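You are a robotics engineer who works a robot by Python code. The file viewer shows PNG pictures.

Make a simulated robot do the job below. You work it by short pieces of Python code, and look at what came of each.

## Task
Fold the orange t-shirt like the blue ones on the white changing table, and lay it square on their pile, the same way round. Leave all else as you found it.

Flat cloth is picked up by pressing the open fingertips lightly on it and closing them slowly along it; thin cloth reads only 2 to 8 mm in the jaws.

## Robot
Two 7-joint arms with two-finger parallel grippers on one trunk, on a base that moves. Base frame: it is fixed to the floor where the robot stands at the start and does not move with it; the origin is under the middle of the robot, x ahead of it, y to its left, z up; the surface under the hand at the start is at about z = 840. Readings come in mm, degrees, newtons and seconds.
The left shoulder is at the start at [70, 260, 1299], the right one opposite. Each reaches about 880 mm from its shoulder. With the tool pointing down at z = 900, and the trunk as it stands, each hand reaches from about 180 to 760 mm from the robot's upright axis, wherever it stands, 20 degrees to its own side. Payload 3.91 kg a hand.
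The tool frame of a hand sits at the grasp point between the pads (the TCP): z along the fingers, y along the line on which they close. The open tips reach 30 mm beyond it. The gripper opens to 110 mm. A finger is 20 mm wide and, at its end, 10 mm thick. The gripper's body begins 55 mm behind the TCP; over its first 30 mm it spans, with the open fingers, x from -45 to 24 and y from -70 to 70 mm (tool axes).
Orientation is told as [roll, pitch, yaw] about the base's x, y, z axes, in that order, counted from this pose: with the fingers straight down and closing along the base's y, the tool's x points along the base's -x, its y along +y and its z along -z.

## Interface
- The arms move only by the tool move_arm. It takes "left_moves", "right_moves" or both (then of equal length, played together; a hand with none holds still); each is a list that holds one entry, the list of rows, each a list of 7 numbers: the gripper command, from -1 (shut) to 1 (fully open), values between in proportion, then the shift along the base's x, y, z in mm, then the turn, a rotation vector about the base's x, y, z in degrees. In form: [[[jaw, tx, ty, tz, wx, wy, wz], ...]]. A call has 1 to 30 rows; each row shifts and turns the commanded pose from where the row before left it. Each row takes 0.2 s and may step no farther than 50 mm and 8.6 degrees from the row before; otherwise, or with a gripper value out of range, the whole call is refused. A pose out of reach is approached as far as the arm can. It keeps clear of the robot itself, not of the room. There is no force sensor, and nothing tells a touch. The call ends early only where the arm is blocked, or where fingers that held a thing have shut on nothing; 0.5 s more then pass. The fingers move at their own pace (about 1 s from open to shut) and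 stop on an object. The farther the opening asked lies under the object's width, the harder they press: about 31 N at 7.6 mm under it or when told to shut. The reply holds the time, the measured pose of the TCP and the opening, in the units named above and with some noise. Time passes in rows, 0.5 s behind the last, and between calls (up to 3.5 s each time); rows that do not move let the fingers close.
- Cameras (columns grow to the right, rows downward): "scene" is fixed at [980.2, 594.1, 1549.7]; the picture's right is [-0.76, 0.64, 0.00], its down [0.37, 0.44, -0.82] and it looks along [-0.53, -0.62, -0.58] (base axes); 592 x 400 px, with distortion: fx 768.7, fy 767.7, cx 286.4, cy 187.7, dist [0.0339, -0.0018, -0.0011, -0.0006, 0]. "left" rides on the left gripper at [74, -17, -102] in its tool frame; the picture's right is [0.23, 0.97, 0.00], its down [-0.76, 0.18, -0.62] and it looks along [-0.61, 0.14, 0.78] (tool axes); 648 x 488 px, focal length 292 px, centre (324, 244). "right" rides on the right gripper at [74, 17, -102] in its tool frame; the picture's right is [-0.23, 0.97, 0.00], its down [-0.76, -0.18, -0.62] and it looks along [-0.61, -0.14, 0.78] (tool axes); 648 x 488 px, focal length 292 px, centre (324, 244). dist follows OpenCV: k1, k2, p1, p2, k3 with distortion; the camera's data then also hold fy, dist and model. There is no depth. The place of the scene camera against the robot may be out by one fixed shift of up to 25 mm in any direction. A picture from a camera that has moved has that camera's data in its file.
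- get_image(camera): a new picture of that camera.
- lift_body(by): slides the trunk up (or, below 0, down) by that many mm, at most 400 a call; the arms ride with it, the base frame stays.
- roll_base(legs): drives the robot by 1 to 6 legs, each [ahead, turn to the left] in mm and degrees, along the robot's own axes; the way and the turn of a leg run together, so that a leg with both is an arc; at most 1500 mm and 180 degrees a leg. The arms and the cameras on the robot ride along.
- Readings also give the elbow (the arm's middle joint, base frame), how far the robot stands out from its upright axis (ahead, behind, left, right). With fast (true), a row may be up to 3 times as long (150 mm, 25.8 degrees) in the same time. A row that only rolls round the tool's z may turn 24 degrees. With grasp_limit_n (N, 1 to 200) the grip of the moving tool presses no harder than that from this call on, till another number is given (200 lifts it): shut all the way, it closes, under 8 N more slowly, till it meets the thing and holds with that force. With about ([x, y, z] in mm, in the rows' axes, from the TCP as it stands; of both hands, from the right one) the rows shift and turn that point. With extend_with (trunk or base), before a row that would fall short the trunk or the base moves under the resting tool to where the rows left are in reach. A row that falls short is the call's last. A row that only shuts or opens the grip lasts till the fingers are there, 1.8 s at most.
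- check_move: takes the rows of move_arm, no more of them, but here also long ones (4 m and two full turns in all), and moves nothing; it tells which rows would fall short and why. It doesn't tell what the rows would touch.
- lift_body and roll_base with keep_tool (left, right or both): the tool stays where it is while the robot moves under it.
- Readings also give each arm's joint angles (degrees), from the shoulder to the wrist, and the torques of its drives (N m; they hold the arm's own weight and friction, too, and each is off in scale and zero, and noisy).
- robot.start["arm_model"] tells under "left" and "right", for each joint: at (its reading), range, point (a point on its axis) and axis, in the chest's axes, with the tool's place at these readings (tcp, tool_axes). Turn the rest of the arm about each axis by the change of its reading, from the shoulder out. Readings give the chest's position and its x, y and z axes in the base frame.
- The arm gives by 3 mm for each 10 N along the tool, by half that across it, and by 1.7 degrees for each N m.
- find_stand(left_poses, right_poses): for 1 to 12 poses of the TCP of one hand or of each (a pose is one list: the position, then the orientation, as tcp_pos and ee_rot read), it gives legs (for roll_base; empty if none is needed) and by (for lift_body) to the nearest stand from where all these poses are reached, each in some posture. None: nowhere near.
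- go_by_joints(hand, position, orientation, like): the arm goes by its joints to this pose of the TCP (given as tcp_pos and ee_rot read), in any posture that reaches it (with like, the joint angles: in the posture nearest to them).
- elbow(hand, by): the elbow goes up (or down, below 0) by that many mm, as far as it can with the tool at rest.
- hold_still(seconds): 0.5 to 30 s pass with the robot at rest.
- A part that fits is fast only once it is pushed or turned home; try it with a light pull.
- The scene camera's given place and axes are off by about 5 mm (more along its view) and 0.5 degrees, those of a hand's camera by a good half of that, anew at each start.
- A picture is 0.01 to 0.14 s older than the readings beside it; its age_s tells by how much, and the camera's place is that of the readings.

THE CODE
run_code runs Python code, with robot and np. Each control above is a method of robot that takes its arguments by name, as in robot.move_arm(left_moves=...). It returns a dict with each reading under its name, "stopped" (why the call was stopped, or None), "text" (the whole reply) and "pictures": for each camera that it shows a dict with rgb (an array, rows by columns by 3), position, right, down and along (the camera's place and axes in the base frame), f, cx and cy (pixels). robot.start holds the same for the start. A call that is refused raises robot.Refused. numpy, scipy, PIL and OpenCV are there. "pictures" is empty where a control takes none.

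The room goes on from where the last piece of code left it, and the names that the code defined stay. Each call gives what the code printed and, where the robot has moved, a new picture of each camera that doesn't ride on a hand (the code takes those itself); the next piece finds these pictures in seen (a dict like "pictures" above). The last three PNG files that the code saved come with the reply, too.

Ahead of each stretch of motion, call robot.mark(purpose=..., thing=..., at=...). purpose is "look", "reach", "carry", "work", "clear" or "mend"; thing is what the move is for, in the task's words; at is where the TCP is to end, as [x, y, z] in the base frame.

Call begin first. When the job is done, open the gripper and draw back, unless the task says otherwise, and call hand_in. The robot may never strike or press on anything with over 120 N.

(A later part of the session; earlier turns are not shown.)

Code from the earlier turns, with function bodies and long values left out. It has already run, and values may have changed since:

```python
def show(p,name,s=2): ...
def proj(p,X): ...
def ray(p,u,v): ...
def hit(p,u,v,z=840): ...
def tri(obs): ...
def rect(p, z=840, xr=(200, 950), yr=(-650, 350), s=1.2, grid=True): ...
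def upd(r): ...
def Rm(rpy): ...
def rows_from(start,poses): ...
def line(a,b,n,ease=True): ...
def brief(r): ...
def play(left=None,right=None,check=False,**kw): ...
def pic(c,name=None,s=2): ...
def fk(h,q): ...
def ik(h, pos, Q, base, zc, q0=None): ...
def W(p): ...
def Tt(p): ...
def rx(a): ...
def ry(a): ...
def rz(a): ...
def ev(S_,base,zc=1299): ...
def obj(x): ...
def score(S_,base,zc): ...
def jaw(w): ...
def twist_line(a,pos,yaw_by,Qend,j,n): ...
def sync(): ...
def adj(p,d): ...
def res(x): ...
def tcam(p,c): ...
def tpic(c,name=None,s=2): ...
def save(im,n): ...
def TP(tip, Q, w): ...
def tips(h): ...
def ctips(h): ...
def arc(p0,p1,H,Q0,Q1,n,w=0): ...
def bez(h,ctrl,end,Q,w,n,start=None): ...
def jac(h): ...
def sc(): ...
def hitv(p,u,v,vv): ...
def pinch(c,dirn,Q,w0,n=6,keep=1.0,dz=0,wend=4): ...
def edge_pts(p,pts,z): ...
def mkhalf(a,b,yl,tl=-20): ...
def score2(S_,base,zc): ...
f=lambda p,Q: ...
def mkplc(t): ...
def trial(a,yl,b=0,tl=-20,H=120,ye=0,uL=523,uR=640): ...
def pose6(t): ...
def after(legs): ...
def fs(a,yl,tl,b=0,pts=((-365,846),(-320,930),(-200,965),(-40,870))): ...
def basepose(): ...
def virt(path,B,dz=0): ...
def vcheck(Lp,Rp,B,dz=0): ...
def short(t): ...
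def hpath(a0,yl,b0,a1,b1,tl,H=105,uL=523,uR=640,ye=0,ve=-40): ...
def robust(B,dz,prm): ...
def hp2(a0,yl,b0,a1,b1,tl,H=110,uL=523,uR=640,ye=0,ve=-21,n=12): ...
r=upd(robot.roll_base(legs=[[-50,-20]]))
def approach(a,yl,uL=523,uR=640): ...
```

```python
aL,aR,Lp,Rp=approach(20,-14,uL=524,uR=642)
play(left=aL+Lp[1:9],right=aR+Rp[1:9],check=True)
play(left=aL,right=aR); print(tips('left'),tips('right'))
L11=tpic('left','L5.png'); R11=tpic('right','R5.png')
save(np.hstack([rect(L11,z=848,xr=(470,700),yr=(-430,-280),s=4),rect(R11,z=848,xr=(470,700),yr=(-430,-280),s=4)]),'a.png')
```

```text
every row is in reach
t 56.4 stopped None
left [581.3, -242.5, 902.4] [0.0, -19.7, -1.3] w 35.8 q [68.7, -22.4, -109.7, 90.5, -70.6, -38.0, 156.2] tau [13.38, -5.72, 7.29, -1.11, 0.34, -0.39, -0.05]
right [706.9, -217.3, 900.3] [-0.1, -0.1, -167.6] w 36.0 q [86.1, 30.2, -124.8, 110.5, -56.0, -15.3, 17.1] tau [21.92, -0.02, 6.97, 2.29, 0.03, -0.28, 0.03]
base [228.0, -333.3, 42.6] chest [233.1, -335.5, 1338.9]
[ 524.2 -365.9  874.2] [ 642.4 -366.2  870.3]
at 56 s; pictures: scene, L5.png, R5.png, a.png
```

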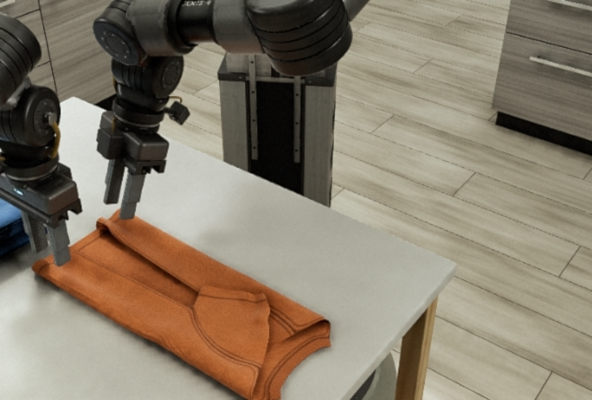

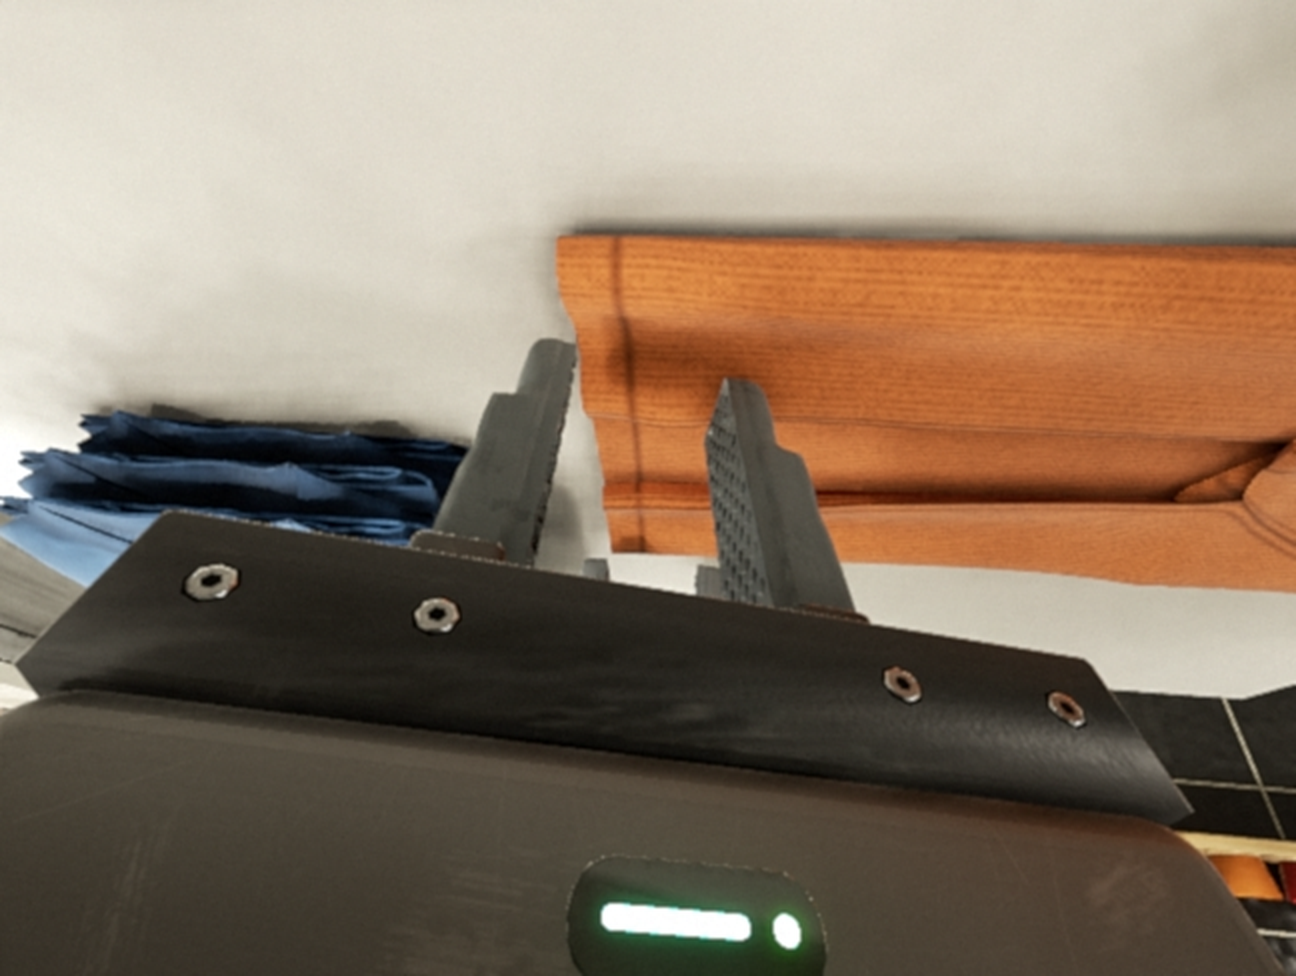

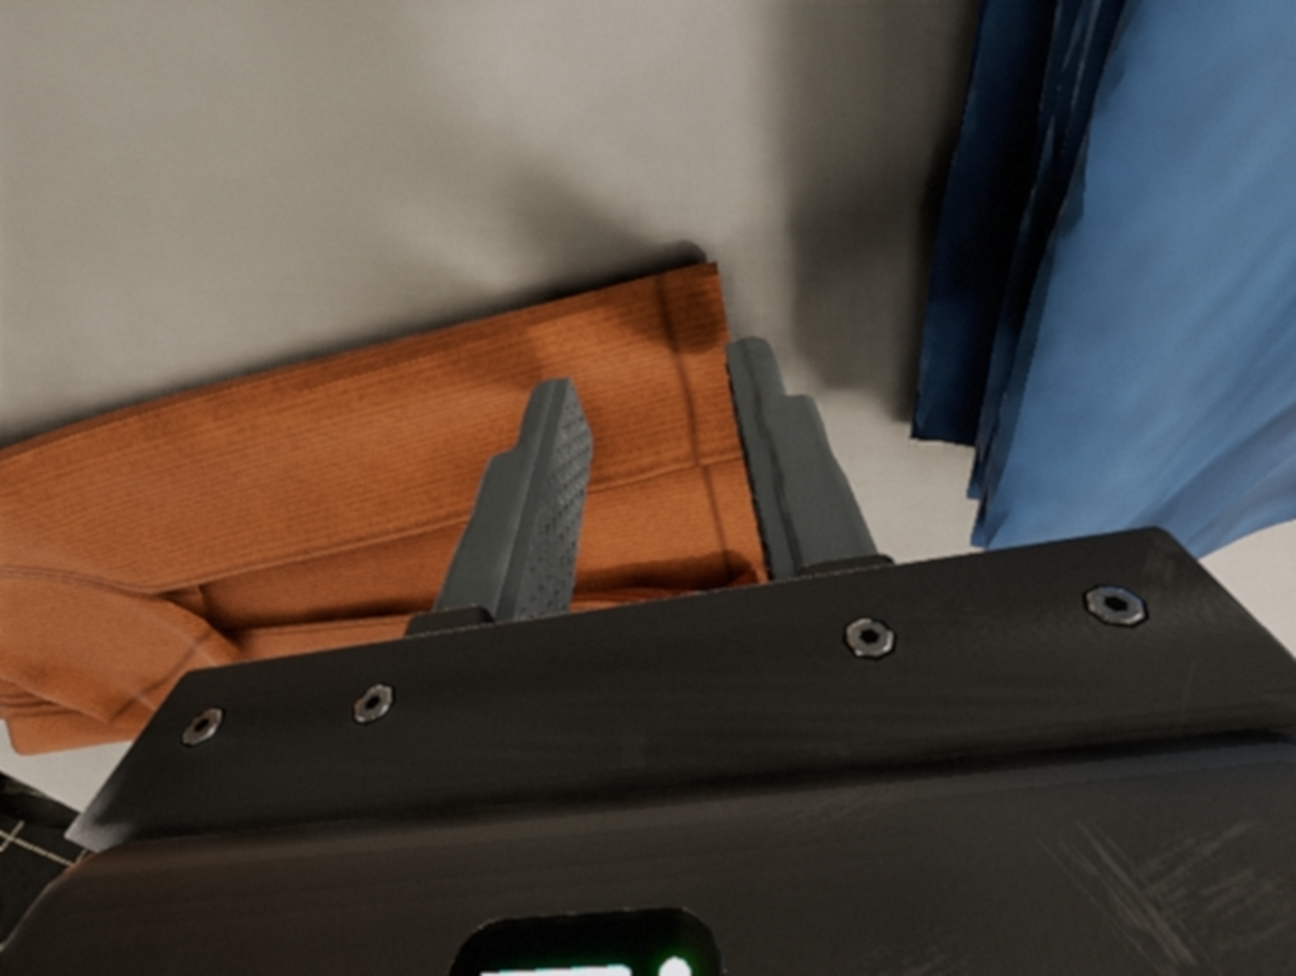

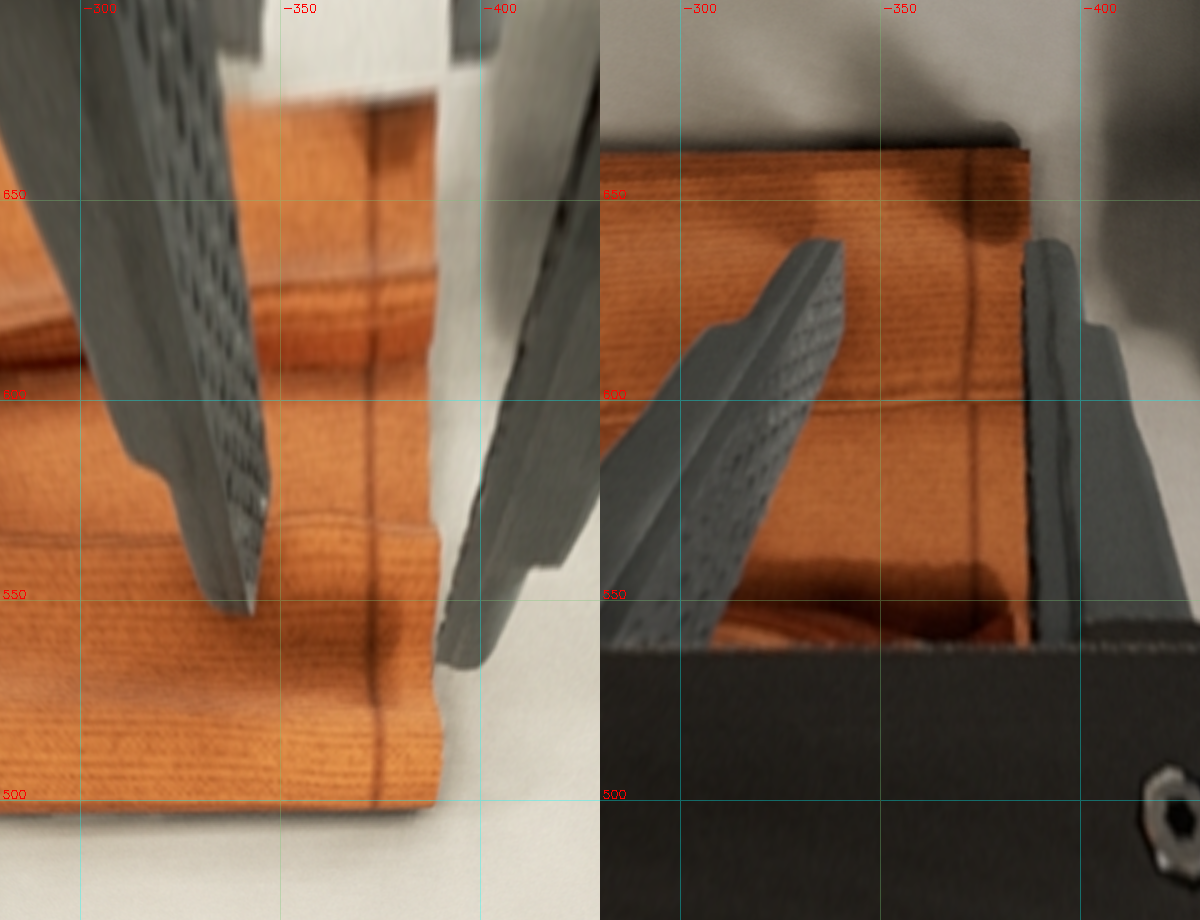

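```python
Ql=rz(-14)*ry(-20); Qr=rz(180)
dl=[TP((524,-363,860),Ql,40),TP((524,-361,850),Ql,40),TP((524,-361,845.5),Ql,40)]
dr=[TP((642,-363,857),Qr,40),TP((642,-361,847),Qr,40),TP((642,-361,842.3),Qr,40)]
dirL=rz(-14).apply([0,1,0])
pl=pinch((524,-361,845.5),dirL,Ql,40,n=6,dz=.5,wend=7); pr=pinch((642,-361,842.3),(0,1,0),Qr,40,n=6,dz=.5,wend=7)
play(left=dl+pl,right=dr+pr,check=True)
play(left=dl,right=dr); print(tips('left'),tips('right'))
L11=tpic('left','L5.png'); R11=tpic('right','R5.png')
```

```text
every row is in reach
t 57.4 stopped None
left [580.0, -238.4, 875.7] [0.0, -19.8, -1.3] w 39.8 q [61.2, -19.3, -106.5, 86.5, -70.1, -43.9, 146.8] tau [11.07, -6.9, 5.96, -1.47, 0.39, -0.07, 0.0]
right [705.7, -212.6, 875.1] [0.0, 0.1, -167.1] w 40.0 q [82.9, 28.7, -125.4, 106.4, -53.7, -16.3, 14.2] tau [18.82, -0.66, 5.29, 1.98, 0.16, -0.13, 0.11]
base [228.0, -333.3, 42.6] chest [232.1, -335.5, 1340.0]
[ 523.9 -361.6  847.5] [ 642.4 -361.4  845.1]
at 58 s; pictures: scene, L5.png, R5.png
```

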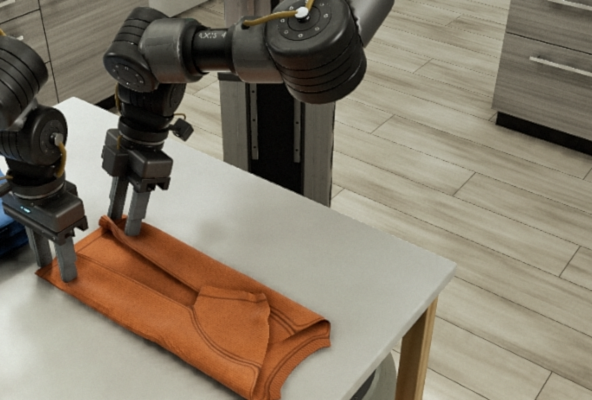

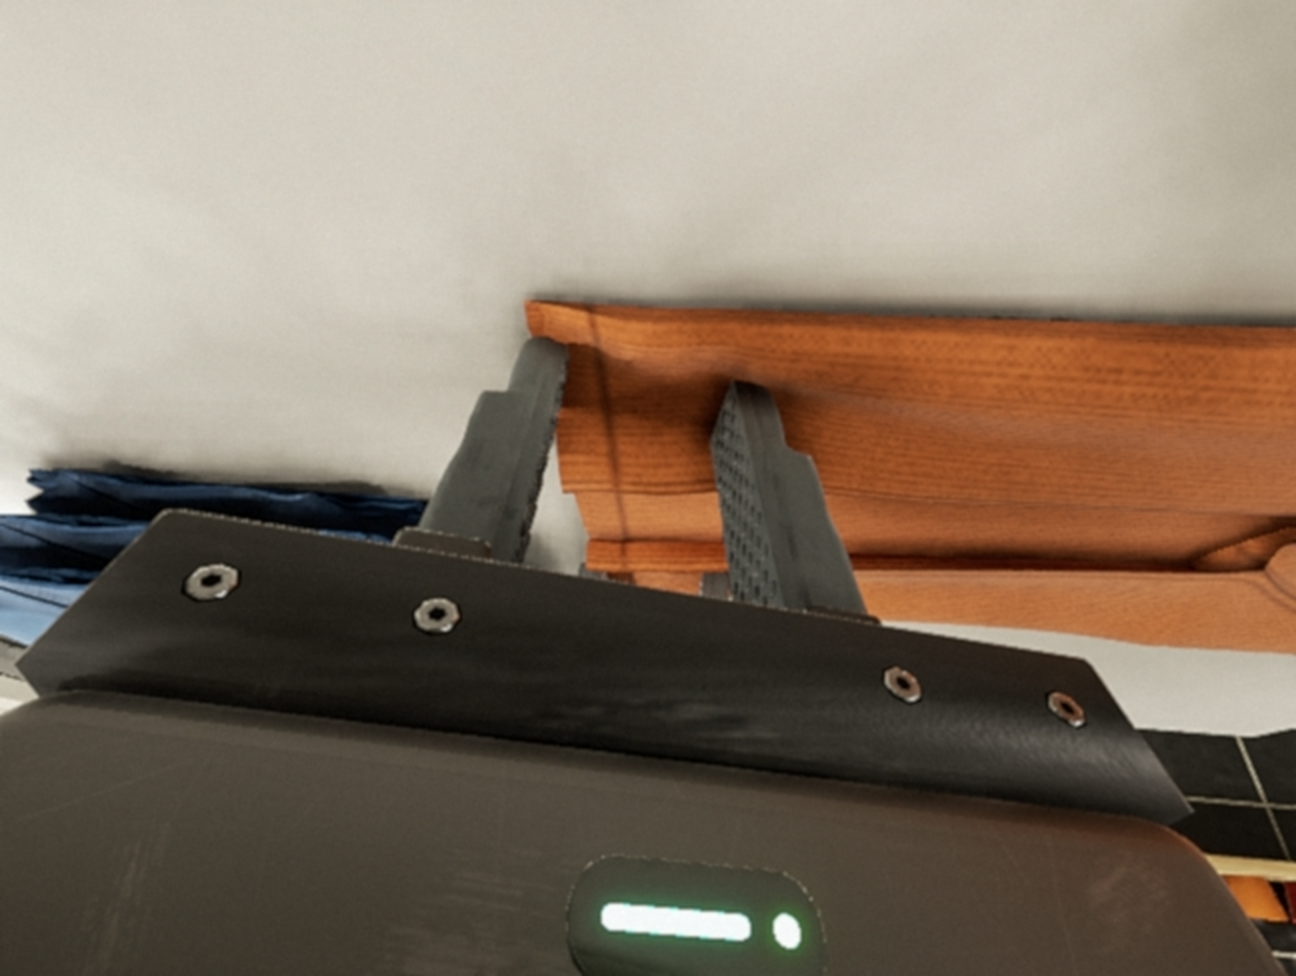

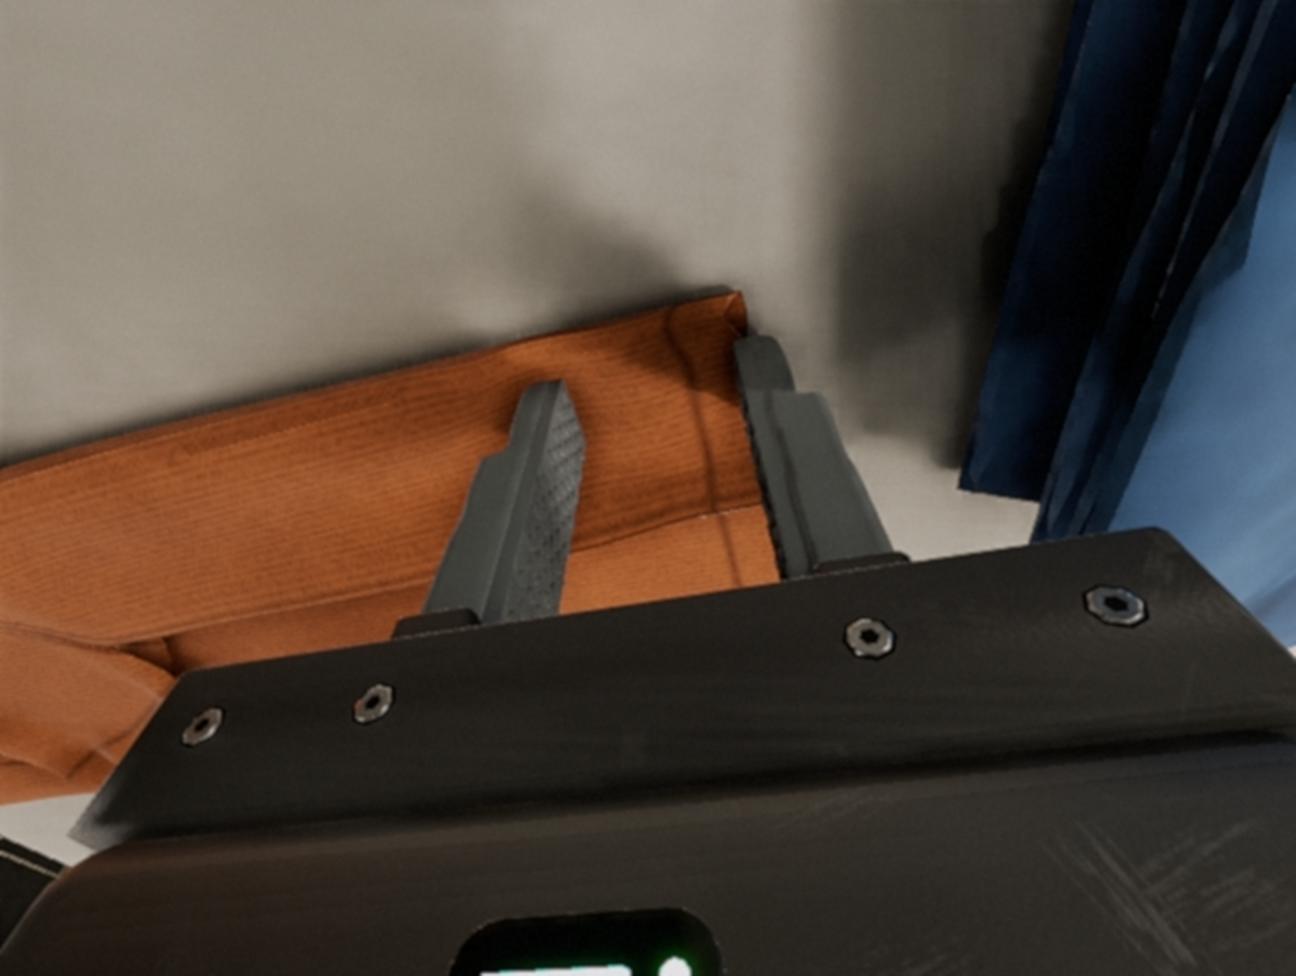

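```python
robot.mark(purpose='work',thing='orange t-shirt: pinch the hem',at=list(pl[-1][0]))
play(left=pl,right=pr); print(tips('left'),tips('right'))
L11=tpic('left','L5.png'); R11=tpic('right','R5.png')
S5=sc(); save(rect(S5,z=846,xr=(420,800),yr=(-420,60),s=2.2),'a.png')
```

```text
t 64.6 stopped None
left [580.2, -222.9, 875.8] [0.0, -19.9, -1.3] w 7.8 q [61.9, -17.0, -106.1, 88.0, -69.3, -43.6, 145.6] tau [12.55, -6.06, 5.85, -1.15, 0.18, -0.26, 0.02]
right [701.8, -196.8, 875.2] [-0.1, 0.2, -167.4] w 8.5 q [82.7, 26.5, -124.5, 104.6, -54.4, -15.4, 15.3] tau [20.03, -0.26, 6.14, 1.62, 0.29, -0.25, 0.05]
base [228.0, -333.3, 42.6] chest [232.1, -335.7, 1339.8]
[ 527.5 -346.6  847.6] [ 642.1 -345.1  845.2]
at 65 s; pictures: scene, L5.png, R5.png, a.png
```

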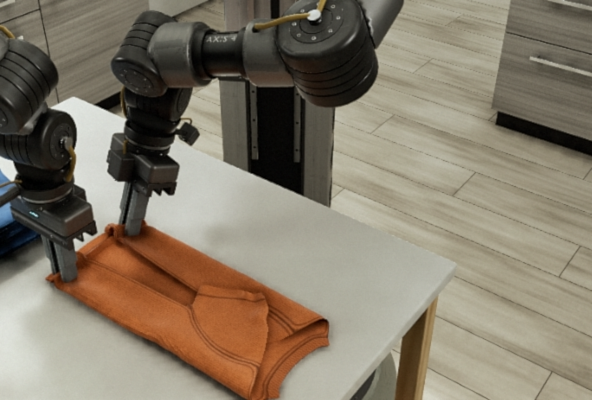

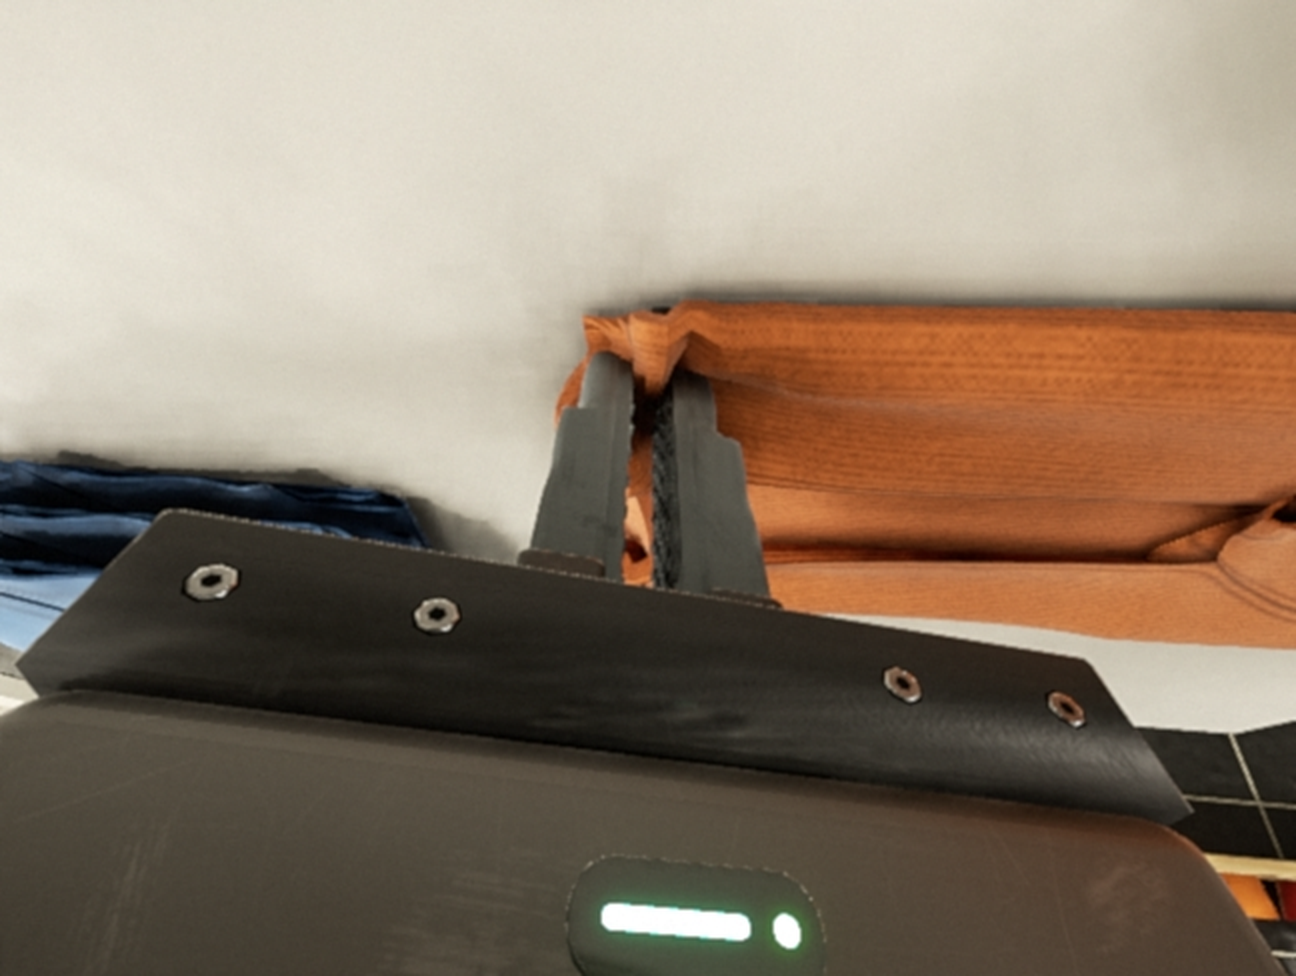

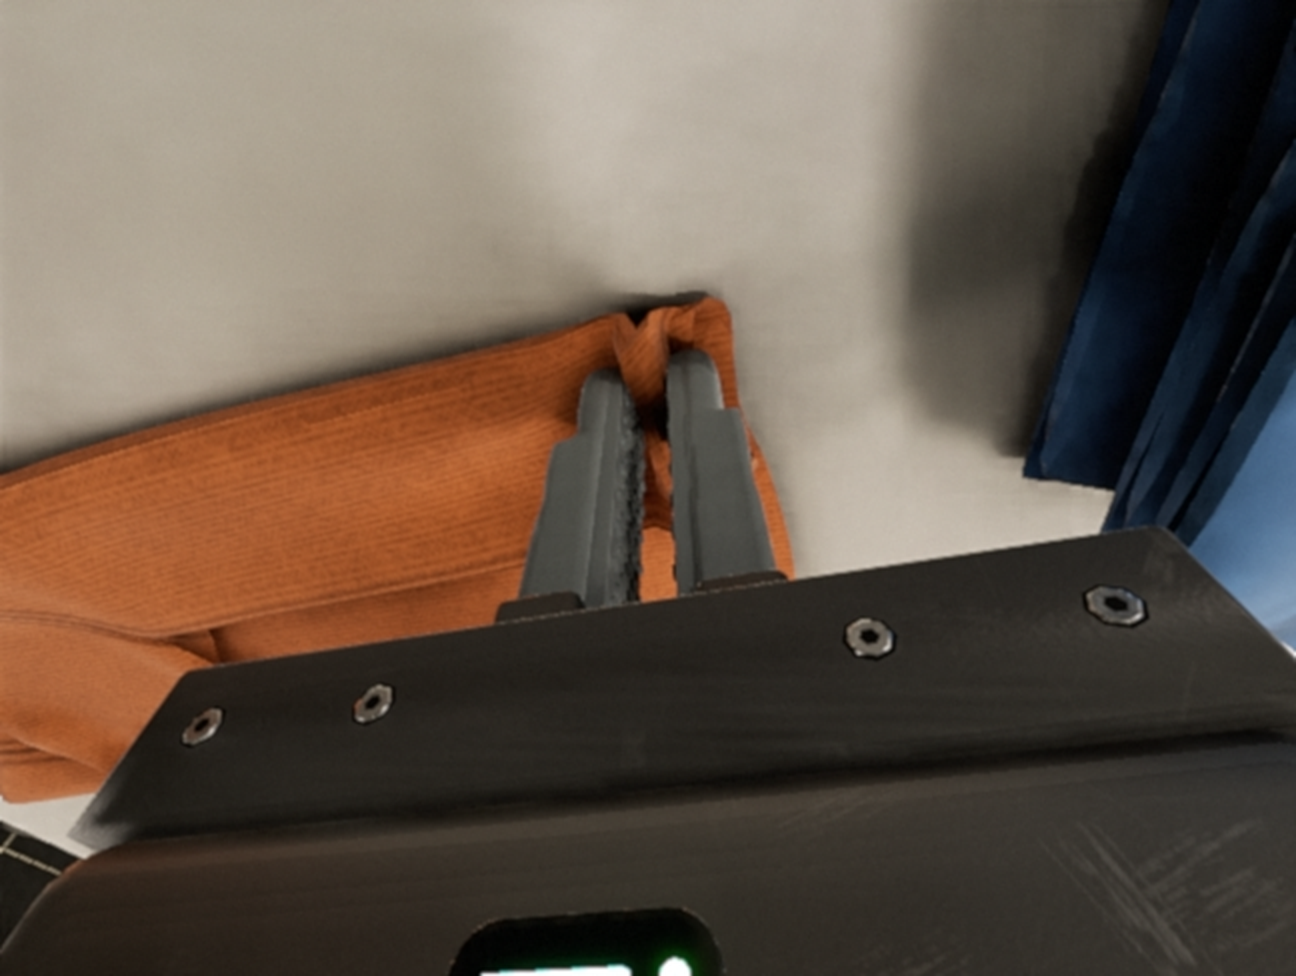

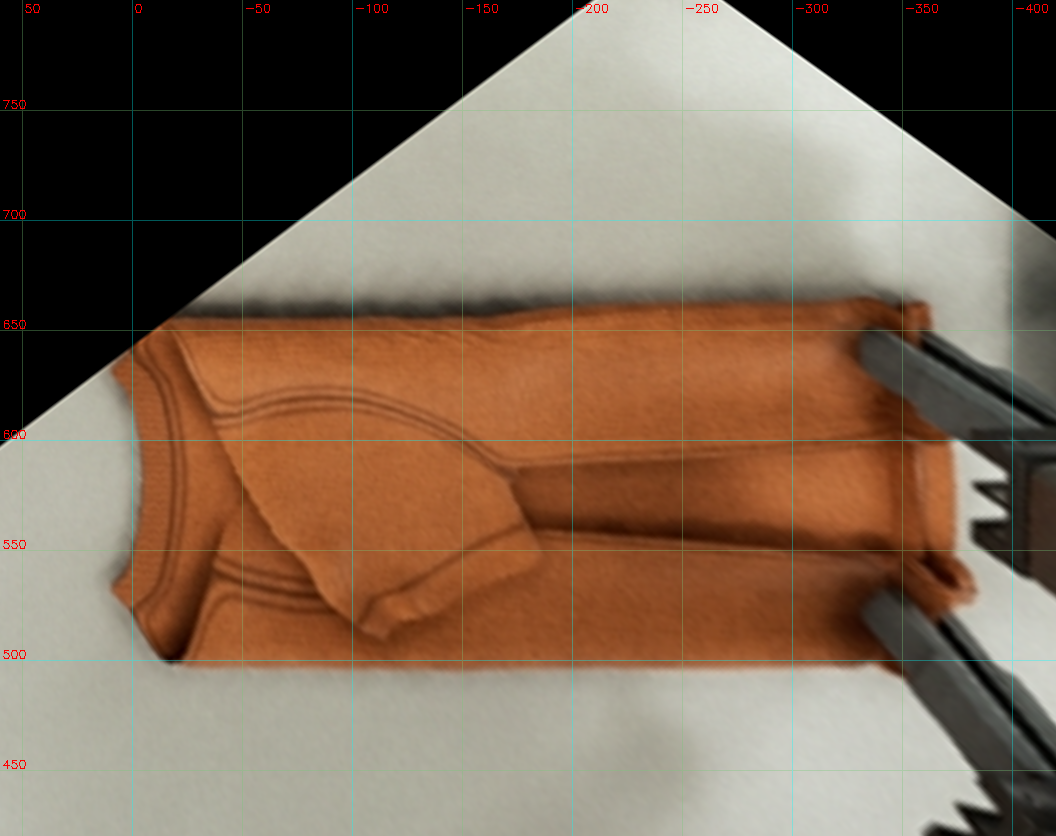

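```python
Ql1=rx(-20)*rz(6)*ry(-24); Qr1=rx(-20)*ry(-6)*rz(180)
fL=arc(ctips('left')+[0,0,3],(527,-33,875),115,Ql,Ql1,14); fR=arc(ctips('right')+[0,0,3],(641,-33,872),115,Qr,Qr1,14)
relL=[TP((527,-31,877),Ql1,16),TP((527,-25,880),Ql1,28),TP((527,-14,882),Ql1,38),TP((527,4,885),Ql1,40),TP((527,20,900),rx(-14)*rz(4)*ry(-24),40)]
relR=[TP((641,-31,874),Qr1,16),TP((641,-25,877),Qr1,28),TP((641,-14,879),Qr1,38),TP((641,4,882),Qr1,40),TP((641,20,897),rx(-14)*ry(-6)*rz(180),40)]
for k in (6,7,8): play(left=fL[:k],right=fR[:k],check=True)
for B in ((192,-345,50),(196,-340,48),(196,-340,52)): print(B,short(vcheck(fL[6:]+relL,fR[6:]+relR,B)))
```

```text
every row is in reach
every row is in reach
every row is in reach
(192, -345, 50) OK
(196, -340, 48) OK
(196, -340, 52) OK
at 65 s; pictures: scene
```

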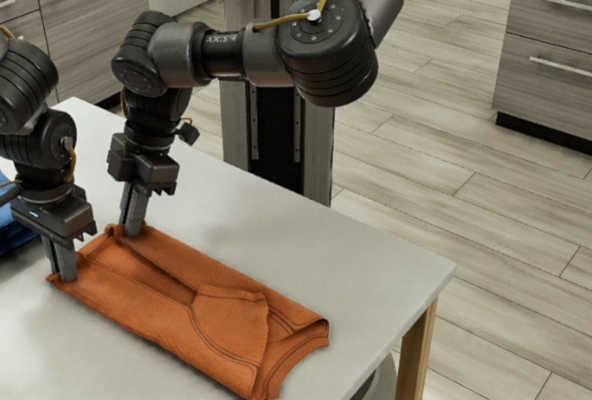

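```python
robot.mark(purpose='work',thing='orange t-shirt: fold the hem up to the neck',at=list(fL[-1][0]))
play(left=fL[:7],right=fR[:7]); print(tips('left'),tips('right'))
L11=tpic('left','L5.png'); R11=tpic('right','R5.png'); S5=sc(); show(S5,'a.png')
```

```text
t 67.4 stopped None
left [543.0, -65.3, 1004.4] [-10.7, -21.3, 12.7] w 7.3 q [82.3, 9.7, -100.2, 118.8, -66.7, -30.0, 160.8] tau [16.06, -0.86, 7.96, -2.39, 0.73, -0.37, 0.02]
right [663.8, -38.2, 1003.7] [9.9, 2.9, -166.8] w 8.4 q [97.5, -1.4, -120.3, 83.6, -70.8, 12.1, 23.6] tau [24.43, 0.08, 6.44, -0.95, -0.44, -0.26, 0.06]
base [228.0, -333.3, 42.6] chest [233.0, -335.0, 1339.1]
[ 526.4 -187.7  976.9] [ 641.  -187.2  974.2]
at 68 s; pictures: scene, L5.png, R5.png, a.png
```

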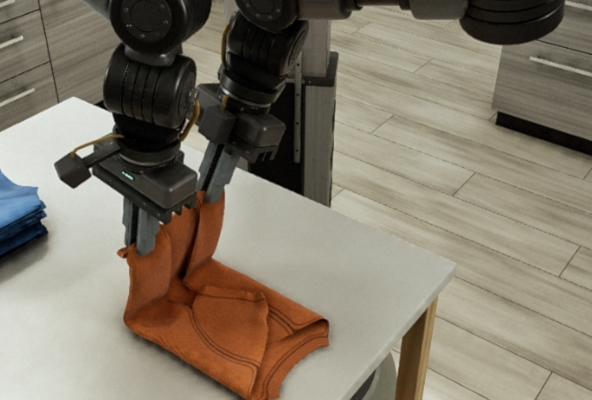

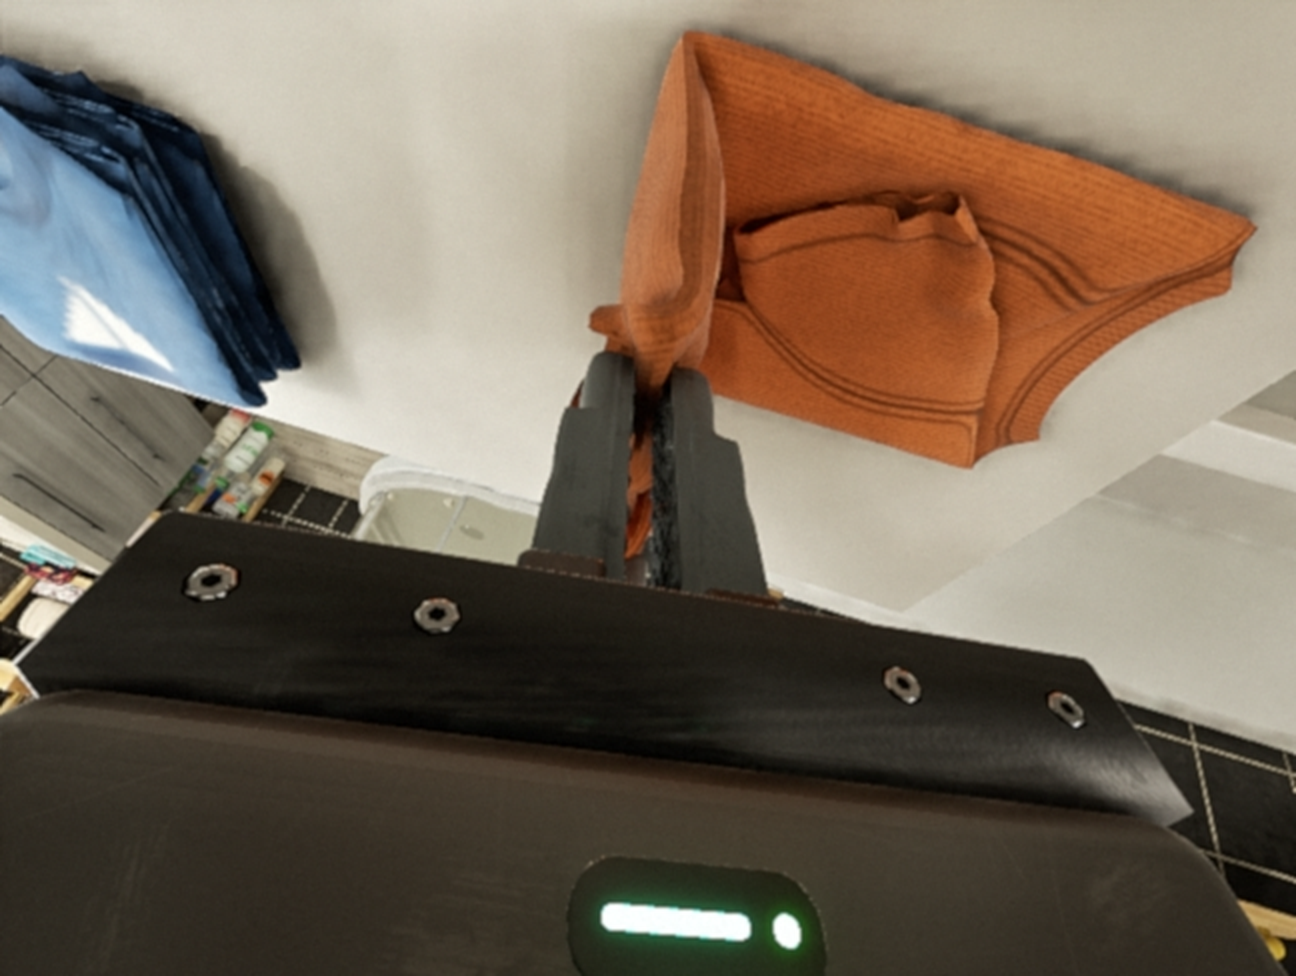

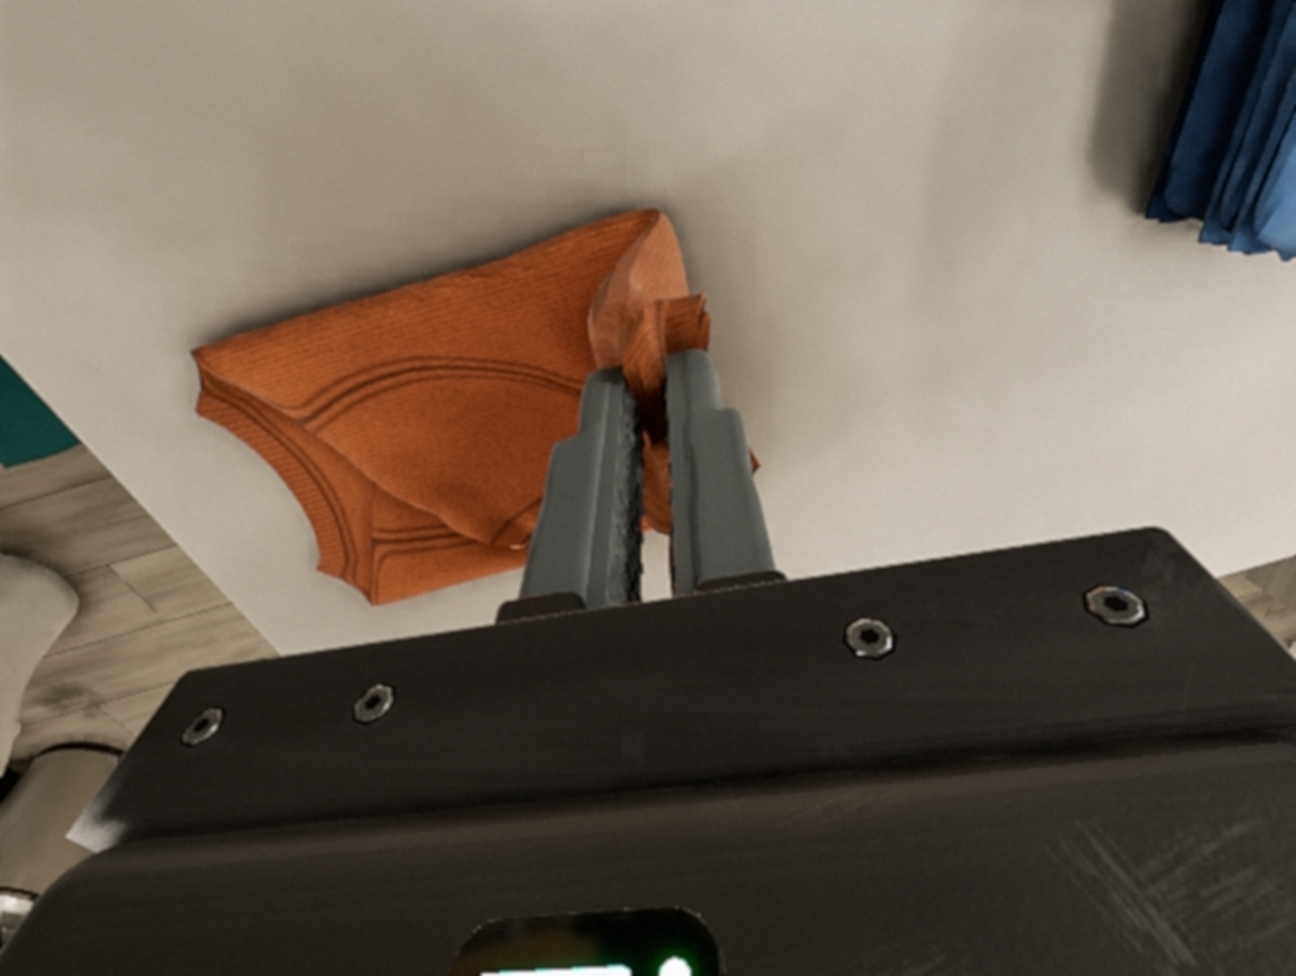

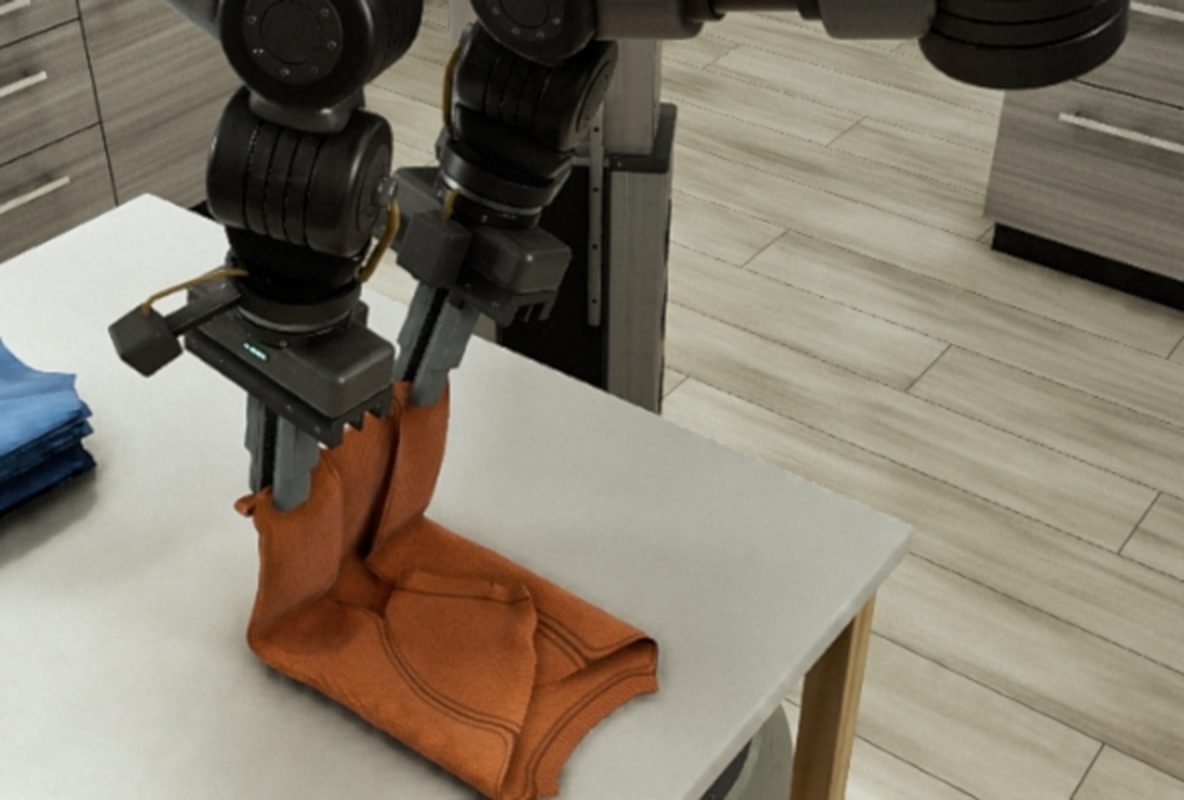

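```python
r=upd(robot.roll_base(legs=[[56,20]],keep_tool='both')); brief(r); print(r['text'][-150:]); sync(); print(basepose(),tips('left'),tips('right'))
play(left=fL[7:]+relL,right=fR[7:]+relR,check=True)
L11=tpic('left'); R11=tpic('right'); S5=sc()
save(np.hstack([rect(L11,z=845,xr=(470,700),yr=(-200,50),s=2),rect(R11,z=845,xr=(470,700),yr=(-200,50),s=2),rect(S5,z=845,xr=(470,700),yr=(-200,50),s=2)]),'a.png')
```

```text
t 71.3 stopped None
left [544.7, -68.3, 1004.6] [-10.6, -21.3, 12.4] w 7.3 q [80.7, -10.9, -99.7, 109.5, -66.5, -26.7, 152.4] tau [16.17, -1.97, 7.9, -1.89, 0.67, -0.4, 0.0]
right [665.8, -42.1, 1003.5] [9.8, 2.7, -166.7] w 8.3 q [98.4, 26.7, -120.3, 121.4, -71.7, -1.0, 50.9] tau [21.6, -1.14, 6.67, 1.06, -0.41, -0.03, -0.01]
base [264.4, -288.2, 62.5] chest [267.0, -291.6, 1338.3]
0, 280.0, 330.0, 480.0]
chest position: [267.0, -291.6, 1338.3]
chest axes: [[0.4626, 0.8865, -0.0003], [-0.8865, 0.4626, 0.0005], [0.0006, 0.0, 1.0]]
(np.float64(196.95920624641374), np.float64(-342.82157323421563), np.float64(49.84321272474831)) [ 527.4 -191.   977.1] [ 642.  -191.4  974. ]
every row is in reach
at 71 s; pictures: scene, a.png
```

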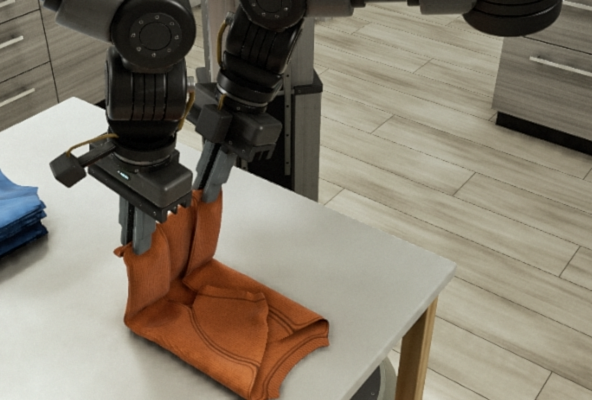

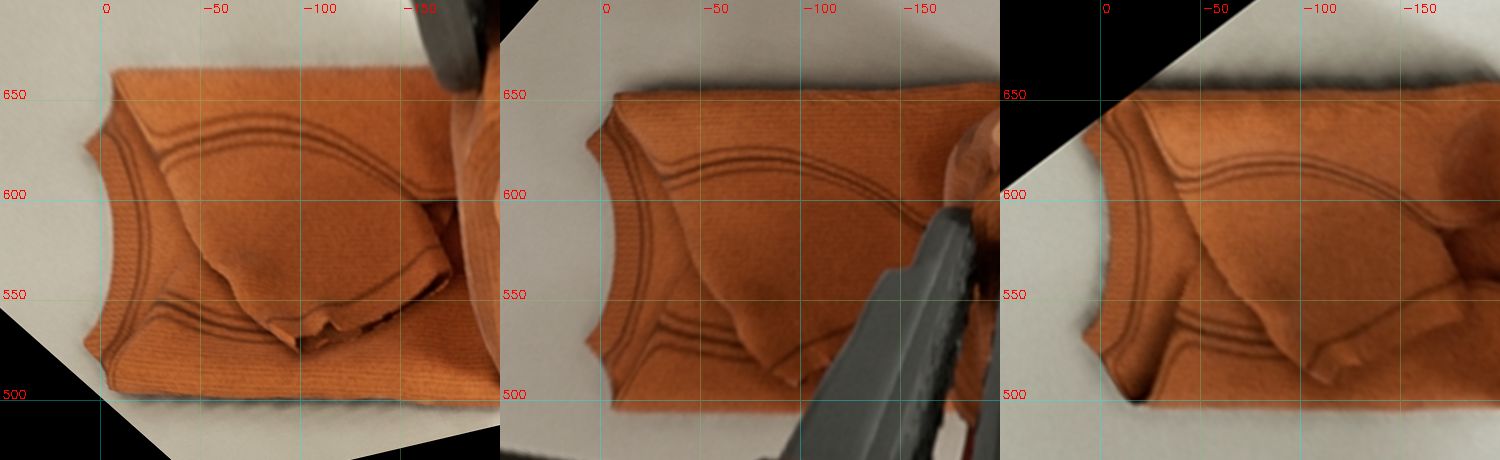

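```python
def shift(path,d): return [[p+W(d),Q,j] for p,Q,j in path]
play(left=shift(fL[7:],(-1,-1,-2)),right=shift(fR[7:],(-1.5,-1,-2))); print(tips('left'),tips('right'))
L12=tpic('left','L5.png'); R12=tpic('right','R5.png'); S6=sc(); show(S6,'a.png')
```

```text
t 74.1 stopped None
left [508.7, 85.8, 900.0] [-21.1, -20.5, 26.7] w 7.1 q [67.9, 13.1, -101.0, 95.2, -44.9, -18.8, 120.4] tau [18.49, -2.24, 7.8, -0.93, 0.9, -0.06, 0.1]
right [627.6, 114.4, 898.1] [19.9, 5.7, -165.3] w 8.3 q [85.1, -6.6, -133.9, 60.9, -69.7, 20.2, 27.4] tau [25.89, -0.72, 4.96, -1.47, -0.77, -0.2, 0.08]
base [264.4, -288.2, 62.5] chest [266.6, -291.7, 1338.9]
[527.3 -35.3 873.8] [640.6 -35.4 870. ]
at 74 s; pictures: scene, L5.png, R5.png, a.png
```

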